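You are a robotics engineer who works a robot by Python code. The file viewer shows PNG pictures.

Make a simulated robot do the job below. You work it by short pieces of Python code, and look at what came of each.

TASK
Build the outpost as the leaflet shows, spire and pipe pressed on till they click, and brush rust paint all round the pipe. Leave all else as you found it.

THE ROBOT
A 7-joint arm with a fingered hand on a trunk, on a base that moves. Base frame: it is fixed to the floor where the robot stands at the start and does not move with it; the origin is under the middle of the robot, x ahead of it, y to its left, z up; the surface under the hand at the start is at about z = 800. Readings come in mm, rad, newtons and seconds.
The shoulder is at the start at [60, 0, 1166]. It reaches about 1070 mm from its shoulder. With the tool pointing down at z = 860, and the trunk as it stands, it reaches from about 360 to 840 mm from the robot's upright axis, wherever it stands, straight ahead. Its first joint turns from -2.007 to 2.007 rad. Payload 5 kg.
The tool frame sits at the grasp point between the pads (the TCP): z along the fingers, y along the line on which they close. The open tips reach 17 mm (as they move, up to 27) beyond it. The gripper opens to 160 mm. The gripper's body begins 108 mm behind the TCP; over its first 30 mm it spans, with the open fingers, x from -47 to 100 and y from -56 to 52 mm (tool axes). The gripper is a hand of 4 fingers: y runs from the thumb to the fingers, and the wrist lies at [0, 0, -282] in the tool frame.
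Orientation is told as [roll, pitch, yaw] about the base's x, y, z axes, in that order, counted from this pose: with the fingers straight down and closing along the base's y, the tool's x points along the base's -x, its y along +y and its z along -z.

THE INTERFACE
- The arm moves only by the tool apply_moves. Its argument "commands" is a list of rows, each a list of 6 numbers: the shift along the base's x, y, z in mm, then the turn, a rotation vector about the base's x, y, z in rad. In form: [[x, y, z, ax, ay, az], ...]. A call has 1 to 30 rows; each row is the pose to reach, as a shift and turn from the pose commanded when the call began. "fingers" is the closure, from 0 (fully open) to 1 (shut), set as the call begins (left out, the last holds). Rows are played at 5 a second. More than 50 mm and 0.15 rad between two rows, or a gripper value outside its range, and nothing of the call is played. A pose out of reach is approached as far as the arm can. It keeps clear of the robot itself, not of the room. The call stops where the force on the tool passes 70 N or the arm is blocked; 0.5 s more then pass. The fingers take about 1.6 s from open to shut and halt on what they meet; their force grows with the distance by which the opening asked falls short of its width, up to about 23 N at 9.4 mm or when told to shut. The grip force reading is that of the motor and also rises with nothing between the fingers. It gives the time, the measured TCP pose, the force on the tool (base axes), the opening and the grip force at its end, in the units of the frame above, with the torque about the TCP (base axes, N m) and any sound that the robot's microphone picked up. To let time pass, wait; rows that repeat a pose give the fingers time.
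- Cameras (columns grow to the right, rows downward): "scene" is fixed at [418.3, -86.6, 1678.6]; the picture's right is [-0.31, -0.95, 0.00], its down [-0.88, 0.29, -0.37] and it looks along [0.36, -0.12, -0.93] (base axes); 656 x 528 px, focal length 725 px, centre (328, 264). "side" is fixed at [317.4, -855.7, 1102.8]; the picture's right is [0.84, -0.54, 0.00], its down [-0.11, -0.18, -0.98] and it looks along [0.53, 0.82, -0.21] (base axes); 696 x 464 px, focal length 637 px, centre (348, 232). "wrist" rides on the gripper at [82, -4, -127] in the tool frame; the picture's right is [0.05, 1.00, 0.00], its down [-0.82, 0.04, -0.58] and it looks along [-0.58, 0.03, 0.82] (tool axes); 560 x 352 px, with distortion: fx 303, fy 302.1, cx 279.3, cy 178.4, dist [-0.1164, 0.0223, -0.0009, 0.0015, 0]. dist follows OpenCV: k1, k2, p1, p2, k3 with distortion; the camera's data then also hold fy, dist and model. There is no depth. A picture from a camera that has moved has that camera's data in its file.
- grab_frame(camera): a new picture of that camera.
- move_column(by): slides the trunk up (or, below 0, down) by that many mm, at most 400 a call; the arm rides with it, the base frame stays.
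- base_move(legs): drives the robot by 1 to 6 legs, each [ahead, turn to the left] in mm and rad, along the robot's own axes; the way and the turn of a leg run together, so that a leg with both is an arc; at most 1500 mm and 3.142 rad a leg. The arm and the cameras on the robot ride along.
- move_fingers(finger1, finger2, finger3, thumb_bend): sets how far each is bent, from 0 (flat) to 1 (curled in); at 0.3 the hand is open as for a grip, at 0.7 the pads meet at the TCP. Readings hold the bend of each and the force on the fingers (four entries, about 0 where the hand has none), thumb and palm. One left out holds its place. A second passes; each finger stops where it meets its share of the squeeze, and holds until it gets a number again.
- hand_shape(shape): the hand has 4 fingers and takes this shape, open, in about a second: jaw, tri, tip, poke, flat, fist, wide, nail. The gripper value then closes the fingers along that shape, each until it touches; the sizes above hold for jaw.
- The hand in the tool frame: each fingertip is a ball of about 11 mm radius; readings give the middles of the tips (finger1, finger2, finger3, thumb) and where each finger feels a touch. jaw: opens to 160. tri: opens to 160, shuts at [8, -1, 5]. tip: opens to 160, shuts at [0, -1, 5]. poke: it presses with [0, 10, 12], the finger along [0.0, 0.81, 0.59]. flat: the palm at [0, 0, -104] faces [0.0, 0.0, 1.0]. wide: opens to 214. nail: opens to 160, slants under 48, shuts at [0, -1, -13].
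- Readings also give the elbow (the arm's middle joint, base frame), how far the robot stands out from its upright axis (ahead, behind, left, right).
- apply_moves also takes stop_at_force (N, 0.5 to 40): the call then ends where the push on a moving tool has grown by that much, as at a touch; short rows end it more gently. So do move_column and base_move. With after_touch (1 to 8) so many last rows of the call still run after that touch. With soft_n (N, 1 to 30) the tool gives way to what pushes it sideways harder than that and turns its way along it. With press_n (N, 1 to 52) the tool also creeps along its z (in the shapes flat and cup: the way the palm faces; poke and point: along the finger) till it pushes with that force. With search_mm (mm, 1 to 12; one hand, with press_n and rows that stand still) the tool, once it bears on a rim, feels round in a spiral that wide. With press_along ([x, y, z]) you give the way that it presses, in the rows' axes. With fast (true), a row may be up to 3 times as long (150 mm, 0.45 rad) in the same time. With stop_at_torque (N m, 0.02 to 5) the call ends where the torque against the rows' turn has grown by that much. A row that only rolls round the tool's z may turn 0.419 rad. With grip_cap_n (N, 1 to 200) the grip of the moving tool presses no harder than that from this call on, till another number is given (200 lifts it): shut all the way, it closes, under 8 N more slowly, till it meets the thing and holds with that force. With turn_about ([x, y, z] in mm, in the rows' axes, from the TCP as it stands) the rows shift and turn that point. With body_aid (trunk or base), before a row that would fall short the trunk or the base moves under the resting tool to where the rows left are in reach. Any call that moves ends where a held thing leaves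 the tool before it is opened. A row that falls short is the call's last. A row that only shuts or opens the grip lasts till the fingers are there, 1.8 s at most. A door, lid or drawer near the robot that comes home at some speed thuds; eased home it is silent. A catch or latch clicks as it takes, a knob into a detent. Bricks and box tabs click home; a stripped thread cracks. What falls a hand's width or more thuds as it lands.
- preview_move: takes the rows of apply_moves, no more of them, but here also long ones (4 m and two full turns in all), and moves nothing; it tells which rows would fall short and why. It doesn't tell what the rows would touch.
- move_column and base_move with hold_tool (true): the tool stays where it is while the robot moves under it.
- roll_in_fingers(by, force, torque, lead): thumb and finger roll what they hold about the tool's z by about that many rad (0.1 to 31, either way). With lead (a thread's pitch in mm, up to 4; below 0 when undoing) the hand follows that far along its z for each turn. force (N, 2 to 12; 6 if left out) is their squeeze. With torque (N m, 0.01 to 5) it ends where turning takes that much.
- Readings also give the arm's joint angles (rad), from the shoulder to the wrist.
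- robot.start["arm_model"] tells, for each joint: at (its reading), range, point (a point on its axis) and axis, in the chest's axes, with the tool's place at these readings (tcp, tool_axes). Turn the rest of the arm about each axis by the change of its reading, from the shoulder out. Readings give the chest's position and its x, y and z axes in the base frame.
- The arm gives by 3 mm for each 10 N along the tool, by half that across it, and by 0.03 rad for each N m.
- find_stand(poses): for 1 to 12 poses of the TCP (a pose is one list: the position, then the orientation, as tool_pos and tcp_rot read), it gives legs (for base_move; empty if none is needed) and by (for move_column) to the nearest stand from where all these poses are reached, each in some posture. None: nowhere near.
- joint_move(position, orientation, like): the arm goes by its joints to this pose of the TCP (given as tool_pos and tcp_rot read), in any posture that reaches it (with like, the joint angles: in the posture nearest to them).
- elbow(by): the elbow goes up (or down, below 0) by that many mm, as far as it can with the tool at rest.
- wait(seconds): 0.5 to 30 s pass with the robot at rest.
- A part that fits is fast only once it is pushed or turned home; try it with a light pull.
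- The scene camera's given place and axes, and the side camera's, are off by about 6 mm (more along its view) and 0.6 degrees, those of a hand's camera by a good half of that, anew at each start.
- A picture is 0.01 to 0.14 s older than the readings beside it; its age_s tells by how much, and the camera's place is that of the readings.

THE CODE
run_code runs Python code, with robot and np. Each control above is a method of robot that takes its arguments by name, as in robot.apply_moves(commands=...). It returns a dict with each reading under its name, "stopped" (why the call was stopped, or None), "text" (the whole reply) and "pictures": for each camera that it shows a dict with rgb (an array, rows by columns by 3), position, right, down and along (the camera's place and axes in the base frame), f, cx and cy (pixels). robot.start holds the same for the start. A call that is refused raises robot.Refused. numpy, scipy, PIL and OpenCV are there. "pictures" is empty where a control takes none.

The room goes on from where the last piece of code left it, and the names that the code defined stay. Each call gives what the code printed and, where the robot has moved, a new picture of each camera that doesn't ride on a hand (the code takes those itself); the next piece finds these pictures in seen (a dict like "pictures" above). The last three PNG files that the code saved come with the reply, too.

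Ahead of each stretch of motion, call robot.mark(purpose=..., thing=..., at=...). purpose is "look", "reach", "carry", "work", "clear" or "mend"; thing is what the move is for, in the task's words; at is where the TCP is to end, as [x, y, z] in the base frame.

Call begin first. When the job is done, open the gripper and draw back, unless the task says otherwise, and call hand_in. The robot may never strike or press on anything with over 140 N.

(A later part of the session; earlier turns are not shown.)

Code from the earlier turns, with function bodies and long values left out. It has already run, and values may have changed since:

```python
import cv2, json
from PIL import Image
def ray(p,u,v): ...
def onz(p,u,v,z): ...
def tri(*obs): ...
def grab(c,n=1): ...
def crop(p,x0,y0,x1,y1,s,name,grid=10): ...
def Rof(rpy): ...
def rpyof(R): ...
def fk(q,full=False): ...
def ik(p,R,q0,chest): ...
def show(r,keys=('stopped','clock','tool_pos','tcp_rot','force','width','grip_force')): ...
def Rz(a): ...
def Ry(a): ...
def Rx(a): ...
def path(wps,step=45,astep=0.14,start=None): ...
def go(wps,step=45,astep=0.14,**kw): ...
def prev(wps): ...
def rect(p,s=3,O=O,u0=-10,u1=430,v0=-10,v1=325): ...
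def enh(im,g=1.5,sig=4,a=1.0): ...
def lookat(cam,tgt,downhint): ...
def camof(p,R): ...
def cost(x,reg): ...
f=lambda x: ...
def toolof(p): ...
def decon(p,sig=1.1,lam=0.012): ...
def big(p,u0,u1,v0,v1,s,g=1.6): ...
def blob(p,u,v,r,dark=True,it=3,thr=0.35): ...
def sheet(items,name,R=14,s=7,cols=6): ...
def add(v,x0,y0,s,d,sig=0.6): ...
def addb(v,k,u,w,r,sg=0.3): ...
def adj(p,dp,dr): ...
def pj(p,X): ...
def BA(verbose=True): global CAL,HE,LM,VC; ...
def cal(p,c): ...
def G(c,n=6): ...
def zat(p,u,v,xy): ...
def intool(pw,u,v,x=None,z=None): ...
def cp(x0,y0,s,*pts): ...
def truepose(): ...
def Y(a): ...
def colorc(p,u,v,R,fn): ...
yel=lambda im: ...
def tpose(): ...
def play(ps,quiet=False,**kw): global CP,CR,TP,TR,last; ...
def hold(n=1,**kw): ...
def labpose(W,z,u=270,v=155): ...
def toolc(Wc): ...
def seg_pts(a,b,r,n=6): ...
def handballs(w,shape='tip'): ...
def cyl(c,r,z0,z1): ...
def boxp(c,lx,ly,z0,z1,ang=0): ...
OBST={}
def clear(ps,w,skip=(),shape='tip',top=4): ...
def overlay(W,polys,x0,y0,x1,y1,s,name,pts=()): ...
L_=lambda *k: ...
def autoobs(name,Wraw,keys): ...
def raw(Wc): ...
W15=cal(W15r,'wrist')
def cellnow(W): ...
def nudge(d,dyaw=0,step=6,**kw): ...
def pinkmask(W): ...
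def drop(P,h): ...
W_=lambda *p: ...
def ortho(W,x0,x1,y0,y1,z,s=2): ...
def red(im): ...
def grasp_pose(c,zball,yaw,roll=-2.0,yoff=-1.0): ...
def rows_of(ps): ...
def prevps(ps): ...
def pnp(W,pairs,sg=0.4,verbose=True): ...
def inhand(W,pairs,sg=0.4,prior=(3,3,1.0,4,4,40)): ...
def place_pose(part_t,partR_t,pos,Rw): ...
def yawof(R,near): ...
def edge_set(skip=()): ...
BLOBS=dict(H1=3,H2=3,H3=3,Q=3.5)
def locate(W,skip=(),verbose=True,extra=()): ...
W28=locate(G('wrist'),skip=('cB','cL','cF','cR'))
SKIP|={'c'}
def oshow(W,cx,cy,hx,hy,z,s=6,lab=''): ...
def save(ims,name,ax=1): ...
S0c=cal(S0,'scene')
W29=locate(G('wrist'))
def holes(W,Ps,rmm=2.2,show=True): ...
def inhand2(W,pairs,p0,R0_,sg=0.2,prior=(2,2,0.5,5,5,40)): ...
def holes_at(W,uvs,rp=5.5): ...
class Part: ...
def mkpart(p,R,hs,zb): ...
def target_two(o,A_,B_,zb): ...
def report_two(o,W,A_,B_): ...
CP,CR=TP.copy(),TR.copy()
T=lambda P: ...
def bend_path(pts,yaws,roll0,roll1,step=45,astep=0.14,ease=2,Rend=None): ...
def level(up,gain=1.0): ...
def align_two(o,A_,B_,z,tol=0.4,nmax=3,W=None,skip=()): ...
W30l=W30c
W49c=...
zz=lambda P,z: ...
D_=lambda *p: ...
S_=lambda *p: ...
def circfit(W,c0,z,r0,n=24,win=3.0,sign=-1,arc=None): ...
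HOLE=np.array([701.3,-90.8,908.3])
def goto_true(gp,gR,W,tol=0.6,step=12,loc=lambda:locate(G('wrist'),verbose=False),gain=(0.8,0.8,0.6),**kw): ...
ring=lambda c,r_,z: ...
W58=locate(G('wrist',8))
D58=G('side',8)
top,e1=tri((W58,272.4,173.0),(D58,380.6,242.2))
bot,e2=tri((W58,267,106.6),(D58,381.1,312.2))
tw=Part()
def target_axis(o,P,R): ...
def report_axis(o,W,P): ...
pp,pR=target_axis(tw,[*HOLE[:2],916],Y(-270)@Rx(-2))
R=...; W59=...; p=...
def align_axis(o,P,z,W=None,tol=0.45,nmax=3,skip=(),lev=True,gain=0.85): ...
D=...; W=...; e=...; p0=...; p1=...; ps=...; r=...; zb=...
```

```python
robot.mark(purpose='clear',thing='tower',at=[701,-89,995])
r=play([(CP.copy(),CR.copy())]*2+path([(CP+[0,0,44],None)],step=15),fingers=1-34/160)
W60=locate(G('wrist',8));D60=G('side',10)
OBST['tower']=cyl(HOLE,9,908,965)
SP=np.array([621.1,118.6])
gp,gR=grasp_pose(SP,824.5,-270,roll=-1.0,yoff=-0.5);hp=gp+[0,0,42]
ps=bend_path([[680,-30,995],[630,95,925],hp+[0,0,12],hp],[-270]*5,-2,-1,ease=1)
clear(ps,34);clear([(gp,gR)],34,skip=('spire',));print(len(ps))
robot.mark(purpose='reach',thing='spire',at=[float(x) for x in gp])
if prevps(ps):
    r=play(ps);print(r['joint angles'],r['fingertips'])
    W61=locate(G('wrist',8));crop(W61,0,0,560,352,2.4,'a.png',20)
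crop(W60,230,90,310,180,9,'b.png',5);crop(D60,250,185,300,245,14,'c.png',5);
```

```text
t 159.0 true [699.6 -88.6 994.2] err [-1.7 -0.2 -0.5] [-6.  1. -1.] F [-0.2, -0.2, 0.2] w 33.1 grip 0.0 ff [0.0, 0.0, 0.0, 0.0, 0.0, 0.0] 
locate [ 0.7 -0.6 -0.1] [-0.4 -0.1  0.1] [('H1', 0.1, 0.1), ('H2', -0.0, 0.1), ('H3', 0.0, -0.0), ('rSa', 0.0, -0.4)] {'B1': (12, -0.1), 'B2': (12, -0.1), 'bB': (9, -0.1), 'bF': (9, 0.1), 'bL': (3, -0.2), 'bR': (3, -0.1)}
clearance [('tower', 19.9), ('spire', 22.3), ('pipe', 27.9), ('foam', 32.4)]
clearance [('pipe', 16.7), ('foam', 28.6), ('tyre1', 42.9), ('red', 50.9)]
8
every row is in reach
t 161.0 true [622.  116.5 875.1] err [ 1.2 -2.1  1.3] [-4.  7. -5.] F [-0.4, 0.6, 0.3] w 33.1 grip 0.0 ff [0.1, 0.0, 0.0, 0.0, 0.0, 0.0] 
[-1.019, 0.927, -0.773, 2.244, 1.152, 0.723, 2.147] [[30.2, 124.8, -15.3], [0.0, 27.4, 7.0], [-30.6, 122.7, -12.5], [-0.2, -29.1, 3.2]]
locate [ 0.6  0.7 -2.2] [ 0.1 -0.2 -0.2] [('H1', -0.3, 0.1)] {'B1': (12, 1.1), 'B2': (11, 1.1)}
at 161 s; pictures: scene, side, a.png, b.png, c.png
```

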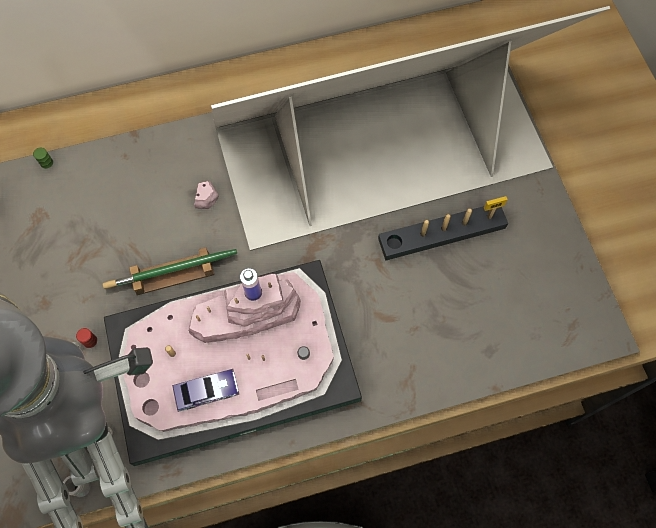

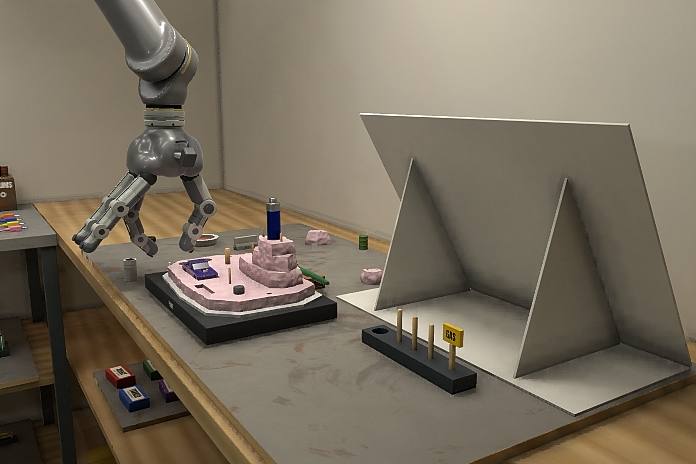

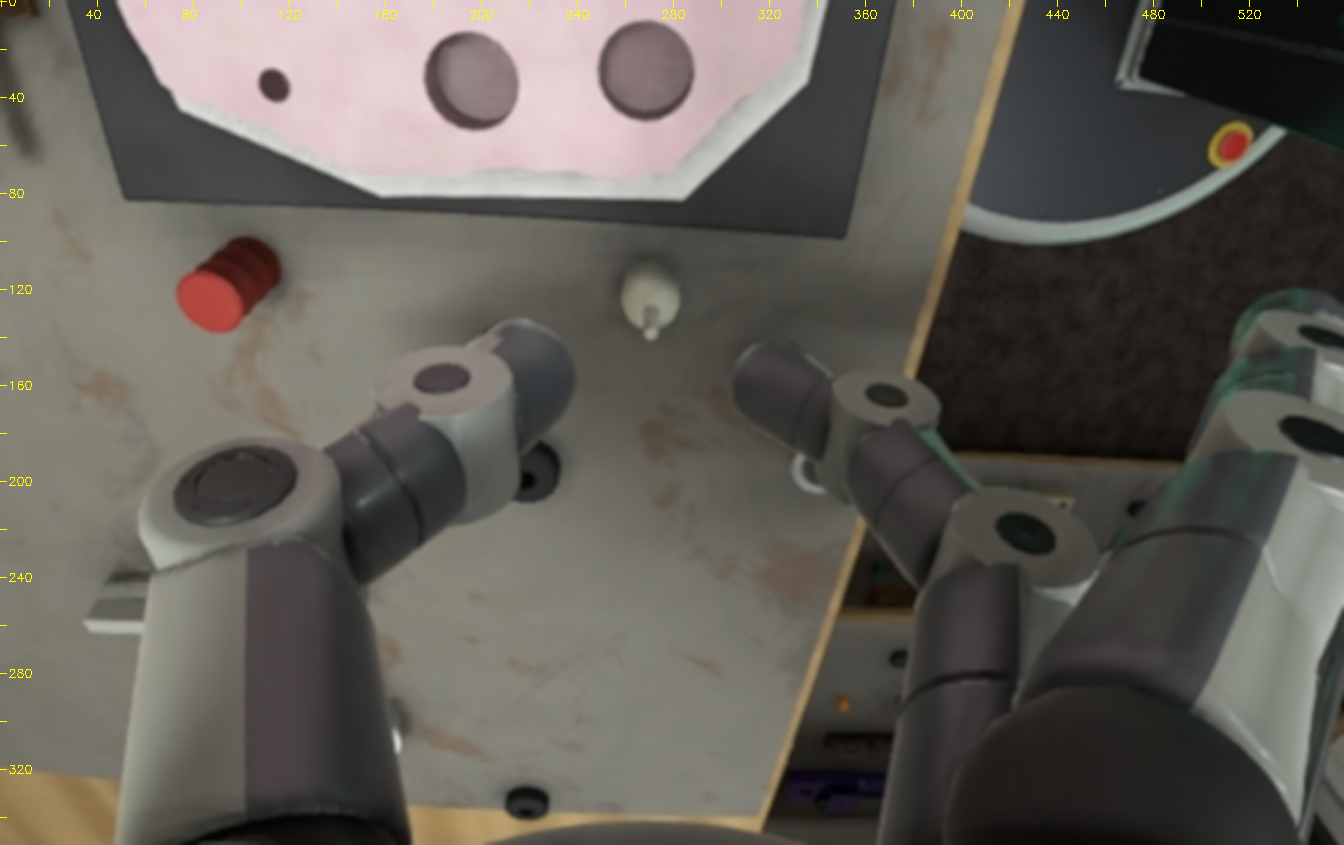

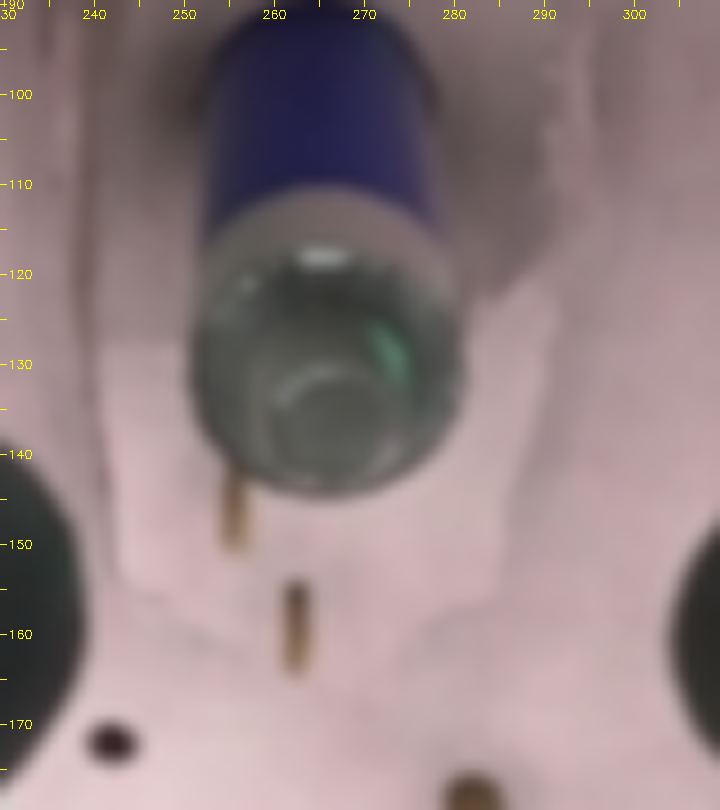

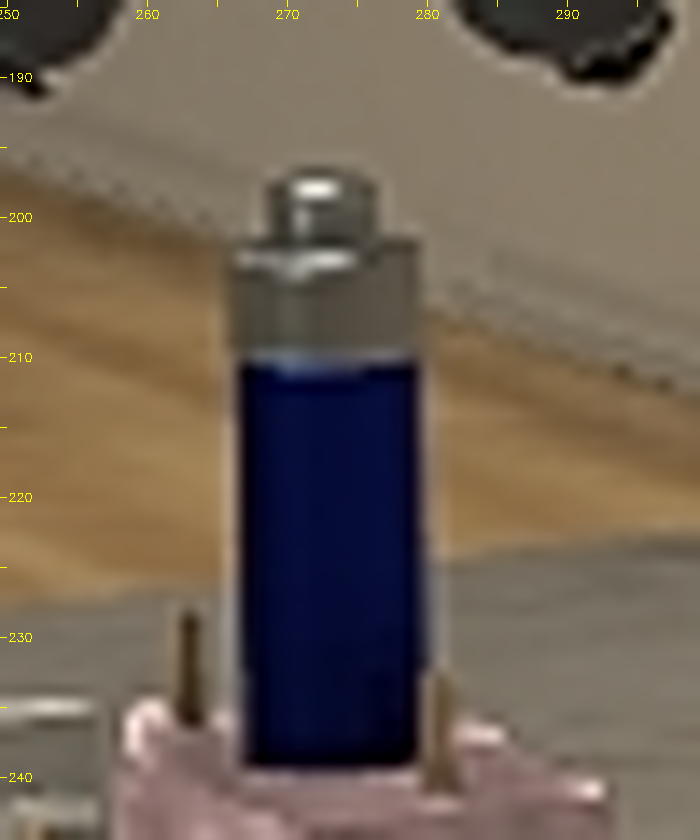

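```python
print(circfit(W61,LM['B1'],852.7,9),circfit(W61,LM['B2'],852.7,9),circfit(W15,LM['B2'],852.7,9),circfit(W28,LM['B2'],852.7,9),LM['B1'],LM['B2'])
CIRC=dict(B1=9.05,B2=9.05)
W61=locate(G('wrist',10));S=G('scene',10);D=G('side',10)
crop(S,228,258,272,305,14,'a.png',5)
sp_b=onz(W61,270.3,123.7,824);print('spire body',sp_b,'tip',tri((W61,270.5,138),(S0c,*cp(20,395,6,(484,215))[0]),(W29,267.7,231)))
prof=lambda c:[ring(c,8,811),ring(c,8,824),ring(c,2,830),ring(c,2,842)]
overlay(W61,prof(SP),245,95,295,150,10,'b.png');b=np.array(Image.open('b.png'))
overlay(W49c,prof(SP),290,265,335,315,11,'b.png');c=np.array(Image.open('b.png'))
overlay(W30l,prof(SP),160,310,200,352,12,'b.png');d=np.array(Image.open('b.png'))
save([b,c,d],'b.png')
```

```text
(array([659.4,  58.5, 852.7]), 9.2, 0.03, 24) (array([625.6,  55.5, 852.7]), 9.22, 0.03, 24) (array([625.5,  55.9, 852.7]), 9.25, 0.03, 24) (array([625.4,  55.3, 852.7]), 9.12, 0.06, 24) [659.3  58.3 852.7] [625.2  55.4 852.7]
locate [ 0.3  0.4 -1.1] [ 0.   0.  -0.3] [('H1', -0.0, 0.2)] {'B1': (12, 0.2), 'B2': (12, 0.3)}
spire body [622.1 117.2 824. ] tip (array([621.2, 118.1, 840.4]), array([1.1, 2. , 0.9]))
at 161 s; pictures: a.png, b.png
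```

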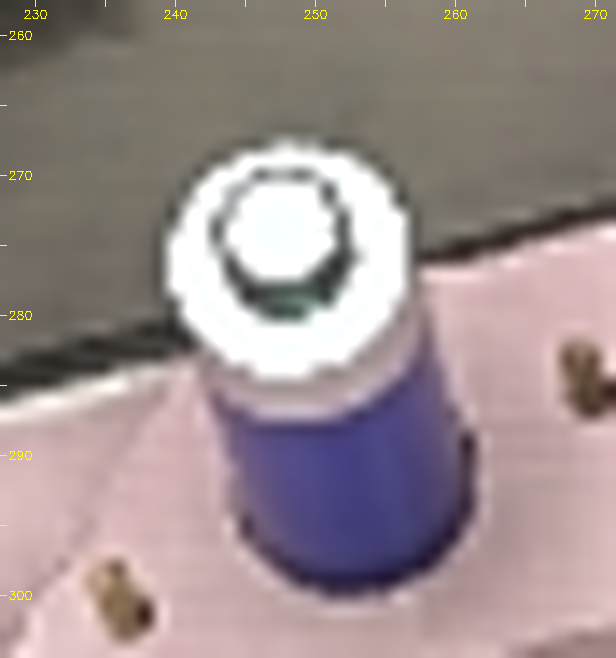

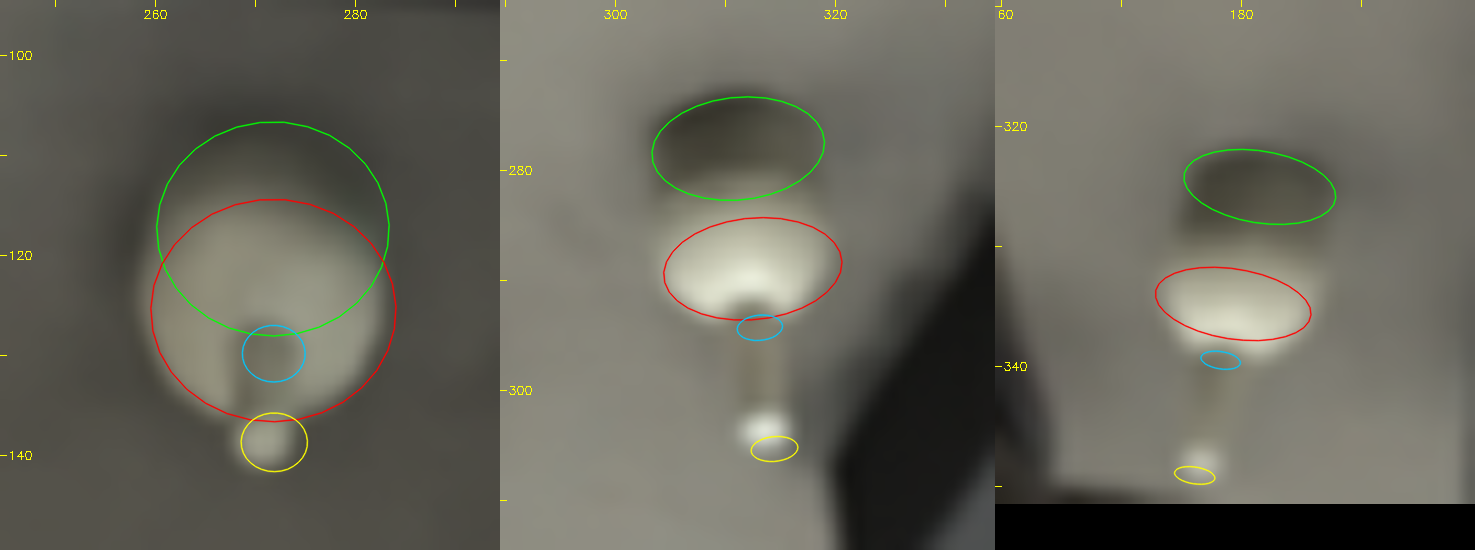

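```python
sh=tri((S,248,276.2),(D60,272.6,202.4),(W60,265.8,130.7));nb_=tri((S,247.7,274),(D60,272.4,197.2),(W60,266.3,136.3));print(sh,nb_)
SP=np.array([622.1,118.0])
gp,gR=grasp_pose(SP,824.7,-270,roll=-1.0,yoff=-0.3)
W62=goto_true(gp+[0,0,1.5],gR,W61,tol=0.6)
r=nudge([0,0,-2.4],step=0.6,stop_at_force=1.2)
W62=locate(G('wrist'));print(toolc(W62)[0],gp)
prof=lambda c,z=811:[ring(c,8,z),ring(c,8,z+10.5),ring(c,1.8,z+30)]
overlay(W62,prof(SP),210,110,330,200,8,'a.png')
```

```text
(array([701.7, -91. , 958.1]), array([0.2, 0.1, 0.1])) (array([701.5, -91.1, 965.3]), array([0.4, 0.1, 0.3]))
t 162.2 true [621.5 117.9 833.1] err [ 0.7 -1.5 -0.3] [-2.  7. -4.] F [0.0, 0.5, -1.1] w 33.1 grip 0.1 ff [0.0, 0.0, 0.1, 0.0, 0.0, 0.0] 
   miss [0.  0.2 1.2]
t 163.6 true [621.4 117.9 832. ] err [ 0.6 -1.5  0. ] [-2.  8. -3.] F [-0.4, 0.3, 1.6] w 33.2 grip 0.2 ff [0.0, 0.1, 0.0, 0.0, 0.7, 0.0] STOP stopped in row 4: the force on the tool changed by as much as was aske
   >> touch: [-, -, -, [-0.1, -33.2, 18.8]]
locate [ 0.6 -0.2 -1.1] [ 0.1 -0.3  0.4] [] {'B1': (12, 0.3), 'B2': (12, 0.4)}
[622.  117.7 830.9] [621.9 118.  832. ]
at 164 s; pictures: scene, side, a.png
```

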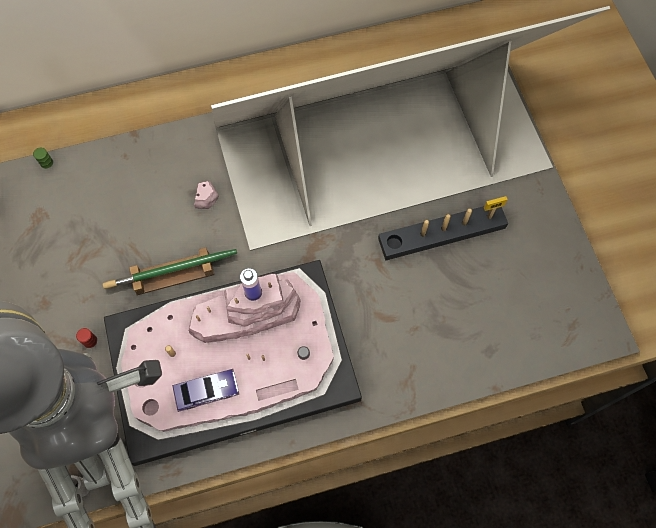

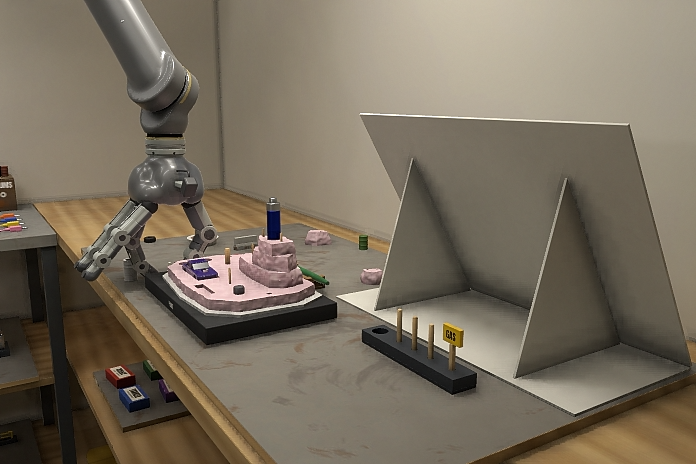

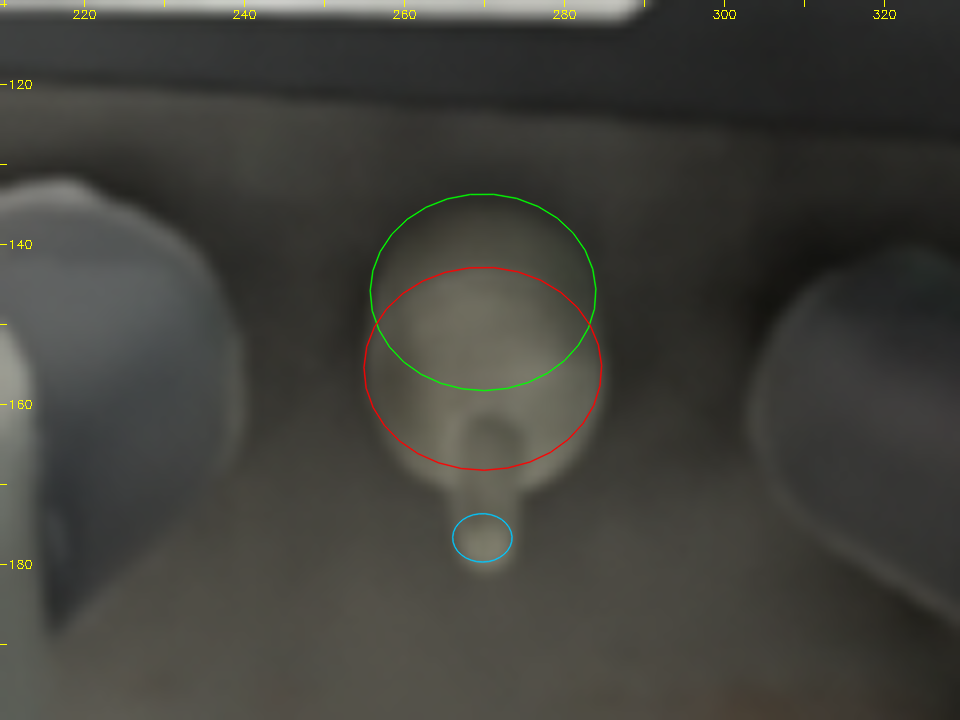

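```python
print(BLOBS,CIRC,SKIP)
W=G('wrist');Image.fromarray(cv2.resize(W['rgb'],None,fx=2,fy=2,interpolation=cv2.INTER_CUBIC)).save('w.png')
S=G('scene');Image.fromarray(cv2.resize(S['rgb'],None,fx=2,fy=2,interpolation=cv2.INTER_CUBIC)).save('s.png')
D=G('side');Image.fromarray(cv2.resize(D['rgb'],None,fx=2,fy=2,interpolation=cv2.INTER_CUBIC)).save('d.png')
```

```text
{'H1': 3, 'H2': 3, 'H3': 3, 'Q': 3.5, 'rSa': 2.2} {'B1': 9.05, 'B2': 9.05} {'c'}
at 164 s; pictures: w.png, s.png, d.png
```

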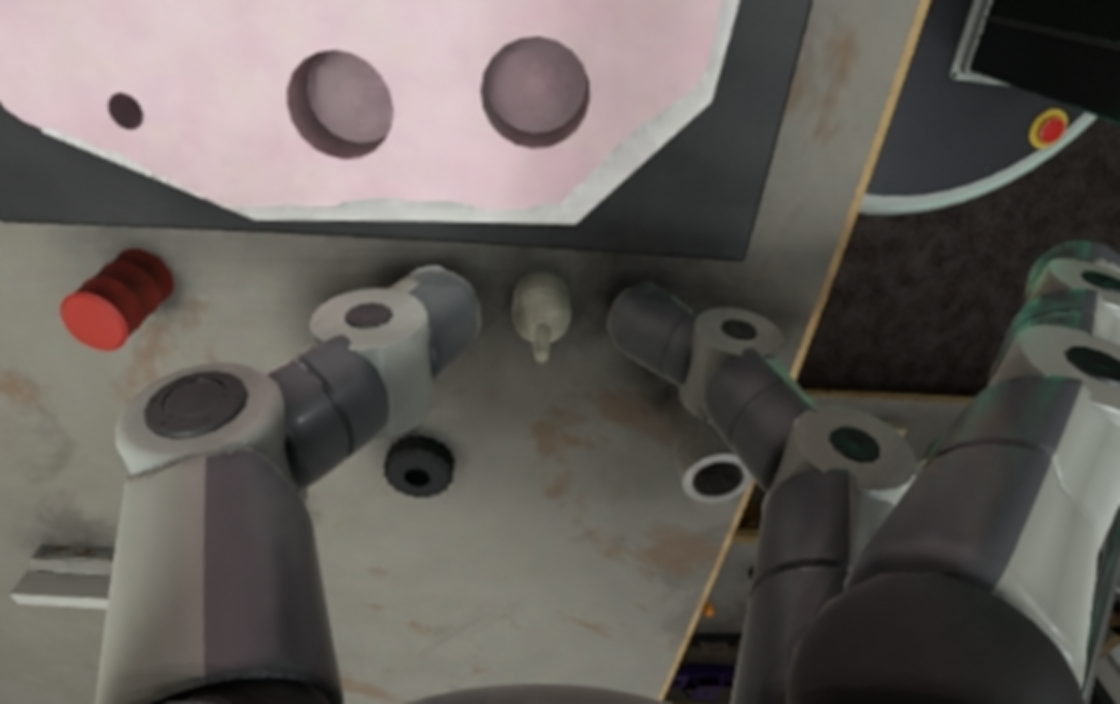

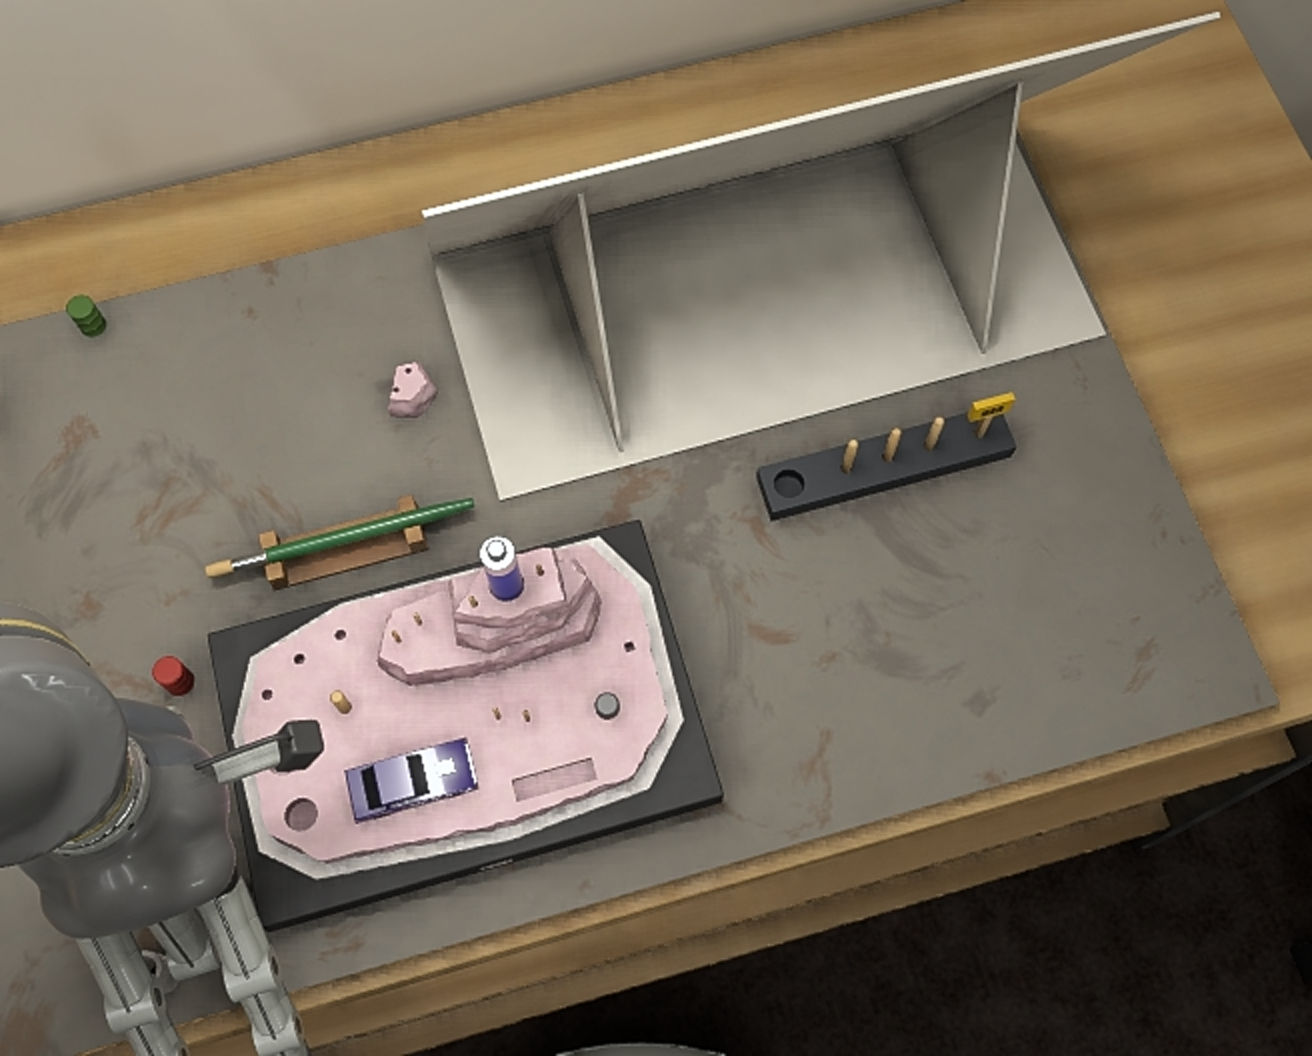

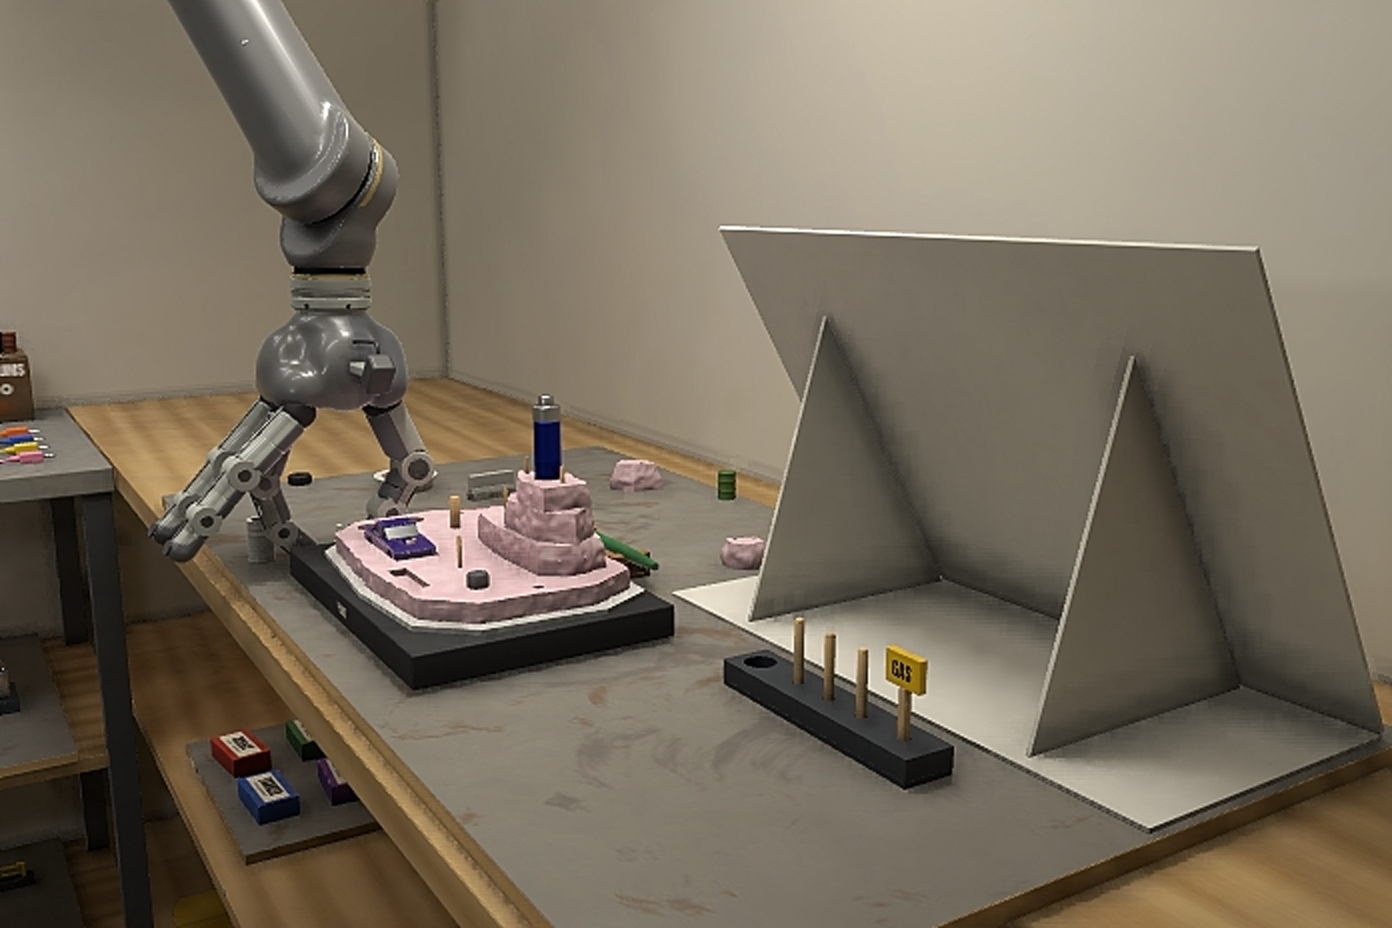

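```python
W63=locate(W)
r=hold(1,fingers=1.0,grip_cap_n=6)
print(r['text'])
W64=locate(G('wrist'))
print(toolc(W64)[0])
save([crop(W63,220,110,330,200,6,'a.png'),crop(W64,220,110,330,200,6,'a.png')],'a.png')
```

```text
locate [ 0.6 -0.2 -1.1] [ 0.1 -0.3  0.4] [] {'B1': (12, 0.3), 'B2': (12, 0.4)}
t 165.3 true [619.4 117.8 831.4] err [-1.3 -1.6 -0.6] [-2.  8. -6.] F [-0.5, 0.0, 0.4] w 9.6 grip 2.9 ff [0.0, 5.4, 0.0, 0.0, 5.5, 0.0] 
   >> mean force: [-0.03, 0.04, 0.4]
   >> touch: [-, [-0.9, 5.6, 8.3], -, [-0.9, -9.0, 6.4]]
clock: 165.3
tool_pos: [620.1, 119.0, 831.6]
tcp_rot: [0.024, -0.001, 1.565]
force: [-0.5, 0.0, 0.4]
mean force: [-0.03, 0.04, 0.4]
torque: [0.0, 0.03, 0.0]
width: 9.6
grip_force: 2.9
shape: tip
bend: [0.12, 0.68, 0.14, 0.67]
finger forces: [0.0, 5.4, 0.0, 0.0, 5.5, 0.0]
fingertips: [[29.1, 112.8, -5.6], [0.3, 13.8, 6.6], [-29.2, 109.5, -2.2], [0.3, -19.5, 4.5]]
touch: [-, [-0.9, 5.6, 8.3], -, [-0.9, -9.0, 6.4]]
joint angles: [-0.962, 1.016, -0.688, 2.208, 1.299, 0.679, 2.056]
elbow: [470.7, 268.3, 1440.0]
joints allow a turn about the tool's z of: [1.047, -6.283]
trunk travel left (down, up): [-874.0, 116.0]
robot x, y, heading: [190.9, 1.9, -0.004]
stands out: [505.0, 302.0, 356.0, 345.0]
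chest position: [191.7, 0.3, 1265.4]
chest axes: [[1.0, 0.0, -0.0001], [0.0, 1.0, -0.0002], [0.0001, 0.0002, 1.0]]
locate [ 1.5 -0.5 -0.6] [ 0.2 -0.3  0.2] [] {'B1': (12, 0.3), 'B2': (12, 0.4)}
[621.  117.3 830.8]
at 165 s; pictures: scene, side, a.png
```

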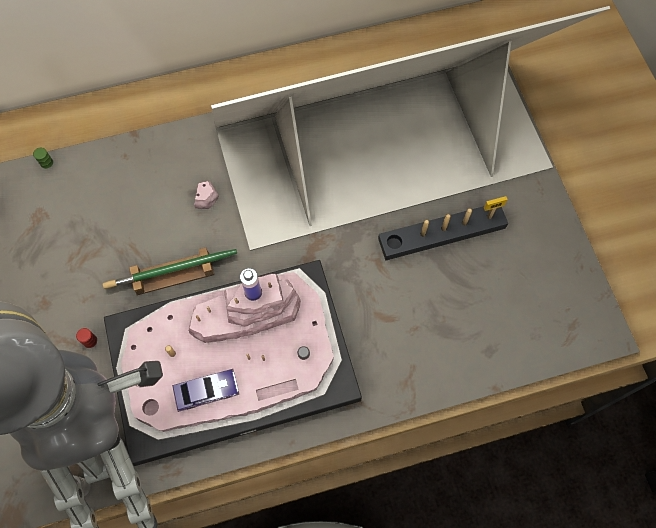

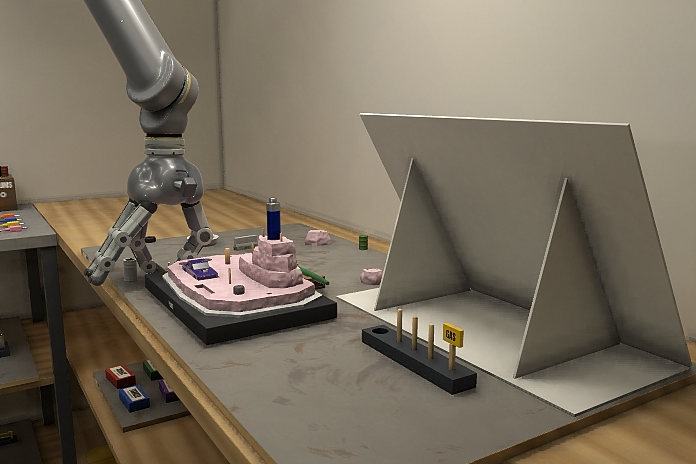

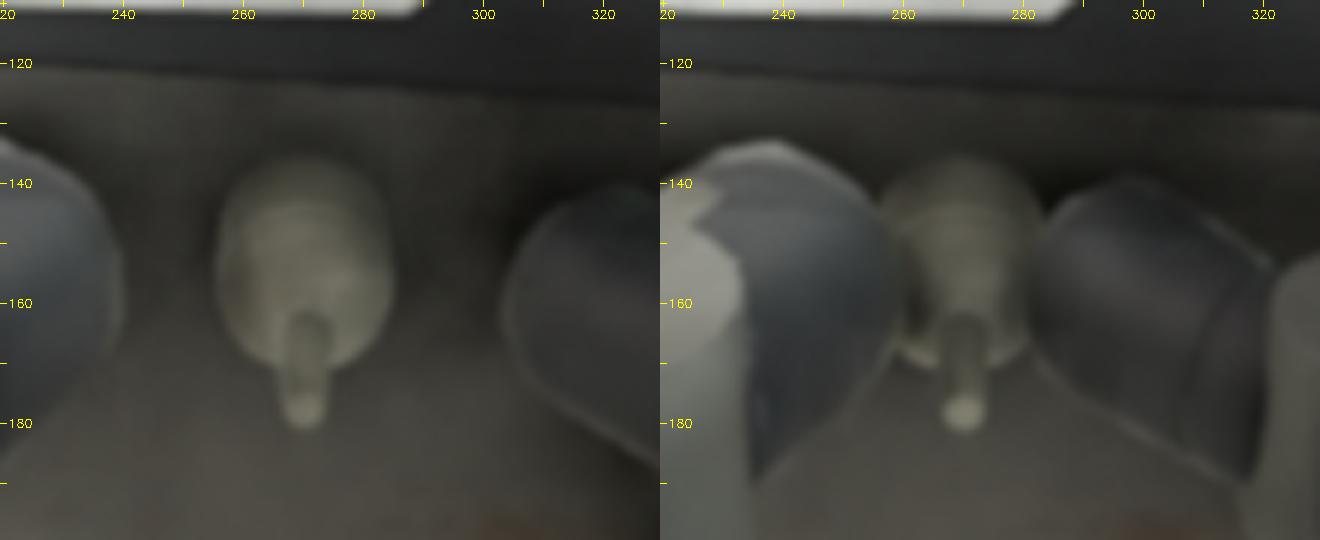

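```python
p64,R64=toolc(W64)
u,v=blob(W64,270,178,4,dark=False);print(u,v,onz(W64,u,v,840))
robot.mark(purpose='carry',thing='spire',at=[701.5,-91,979])
p=CP.copy()
r=play([(p+[0,0,z],CR) for z in (2,6,12,20,30,42,56)])
W65=locate(G('wrist'))
save([crop(W64,220,110,330,200,6,'a.png'),crop(W65,220,110,330,200,6,'a.png')],'a.png')
```

```text
270.29396914446005 178.30112201963533 [620.8 119.2 840. ]
t 167.2 true [620.  119.4 888.6] err [-0.7 -0.   0.6] [ 0.  9. -3.] F [-0.5, 0.1, 0.1] w 9.1 grip 3.0 ff [0.0, 3.4, 0.0, 0.0, 3.5, 0.0] 
   >> touch: [-, [-1.2, 5.7, 8.5], -, [-0.7, -9.1, 6.6]]
locate [ 0.8 -1.1 -0.6] [ 0.3 -0.2 -0.1] [('H1', -0.0, 0.1)] {'B1': (12, 0.2), 'B2': (11, 0.2)}
at 167 s; pictures: scene, side, a.png
```

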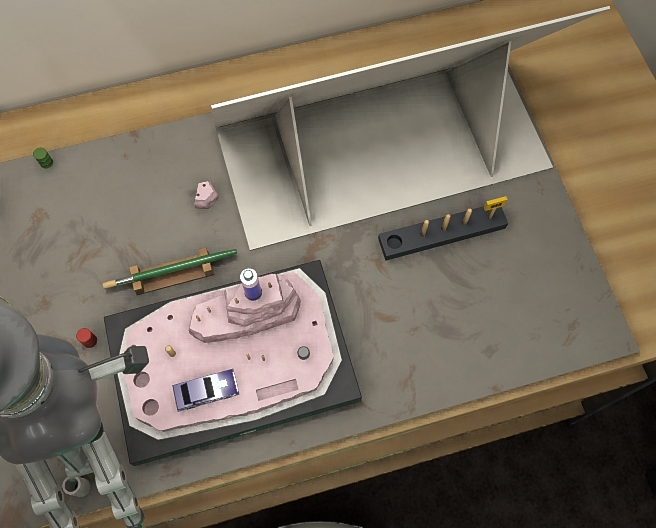

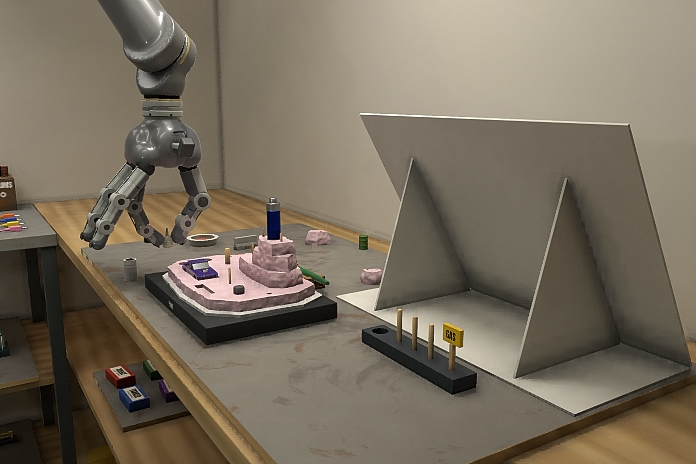

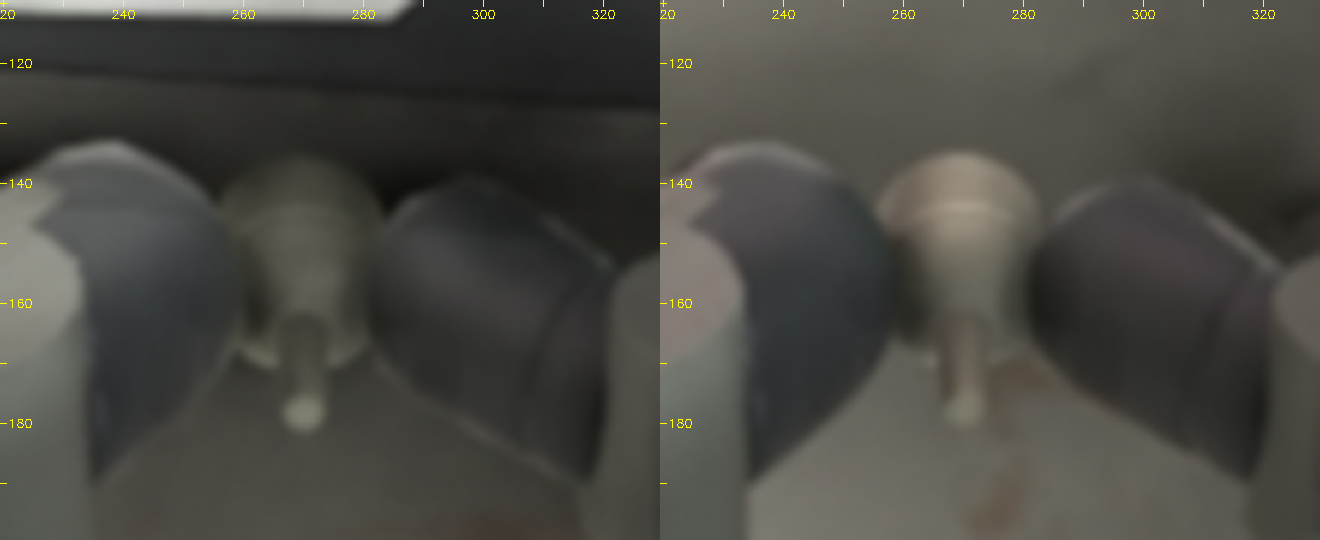

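```python
def fit_axis(W,c0,z):
    return
c=np.array([620.9,119.3])
overlay(W64,prof(c),240,120,300,190,10,'a.png')
Wt=dict(W64);Wt['rgb']=W65['rgb']
overlay(Wt,prof(c),240,120,300,190,10,'b.png')
save([np.array(Image.open('a.png')),np.array(Image.open('b.png'))],'a.png')
print(circfit(Wt,c,811,8,n=16,win=1.5,sign=1,arc=(-170,-10)))
print(ring(c,8,811)[24],pj(W64,ring(c,8,811)[23:25]))
```

```text
(array([621.5, 118.4, 811. ]), 7.9, 0.06, 16)
[622.1 111.4 811. ] [[271.4 136.5]
 [268.5 136.6]]
at 167 s; pictures: b.png, a.png
```

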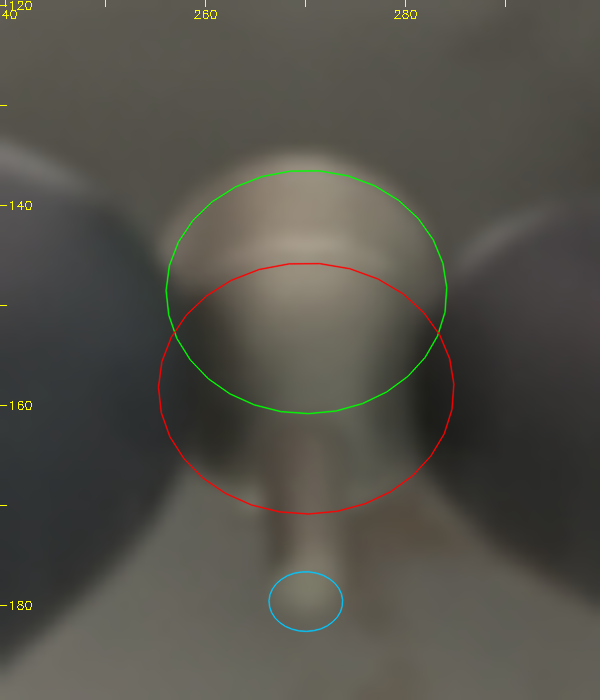

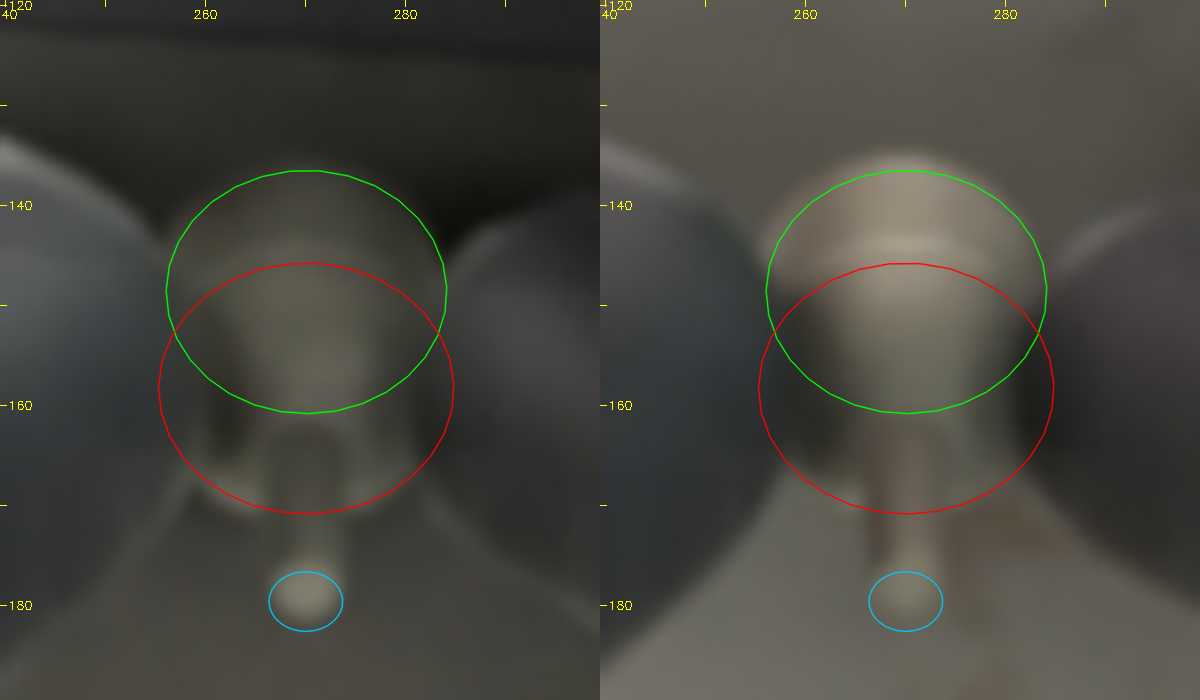

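```python
sp=Part();sp.bot=R64.T@(np.array([621.5,118.4,811])-p64);sp.top=R64.T@(np.array([621.1,118.4,841])-p64);print(sp.bot,sp.top)
ST=np.array([701.5,-91.1,965.3])
tp,tR=target_axis(sp,ST+[0,0,9],CR);print(tp,np.degrees(rpyof(tR)))
ps=bend_path([[640,80,960],[685,-40,1008],[tp[0],tp[1]+4,tp[2]+8],tp],[-270]*5,-1,-1,step=30,Rend=tR)
clear(ps,10,skip=('spire',));prevps(ps)
robot.mark(purpose='carry',thing='spire',at=[float(a) for a in tp-[0,0,16]])
r=play(ps)
W66=locate(G('wrist'));report_axis(sp,W66,ST)
overlay(W66,[ring(ST,4.5,965.3),ring(ST,9,958.1)],220,80,330,200,8,'a.png')
Image.fromarray(cv2.resize(W66['rgb'],None,fx=2,fy=2,interpolation=cv2.INTER_CUBIC)).save('w.png')
D=G('side');crop(D,240,150,310,240,9,'d.png')
```

```text
[-1.1 -1.  19.8] [ -1.    0.1 -10.2]
[701.2 -92.2 994.2] [ 2.2  0.2 90. ]
clearance [('tower', 13.0), ('foam', 43.6), ('pipe', 44.6), ('skR', 60.4)]
every row is in reach
t 169.9 true [701.  -96.1 993.2] err [-0.3 -3.9 -0.9] [-4.  4. -4.] F [0.0, -0.7, 0.6] w 9.3 grip 2.9 ff [0.0, 3.2, 0.0, 0.0, 3.3, 0.0] 
   >> touch: [-, [-0.7, 6.4, 8.5], -, [-1.1, -9.2, 7.1]]
locate [1.9 0.6 0.4] [-1.6 -0.2 -0.4] [('H1', 0.2, 0.1), ('H2', 0.1, 0.1), ('Q', 0.0, 0.0), ('rSa', -0.0, -0.2)] {'B1': (12, -0.4), 'B2': (7, -0.2), 'bB': (9, -0.1), 'bF': (9, 0.1), 'bL': (3, -0.1), 'bR': (3, -0.1)}
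bottom [703.1 -94.2 973.9] off [-1.6  3.1] tilt [3. 2.]
at 170 s; pictures: scene, side, a.png, w.png, d.png
```

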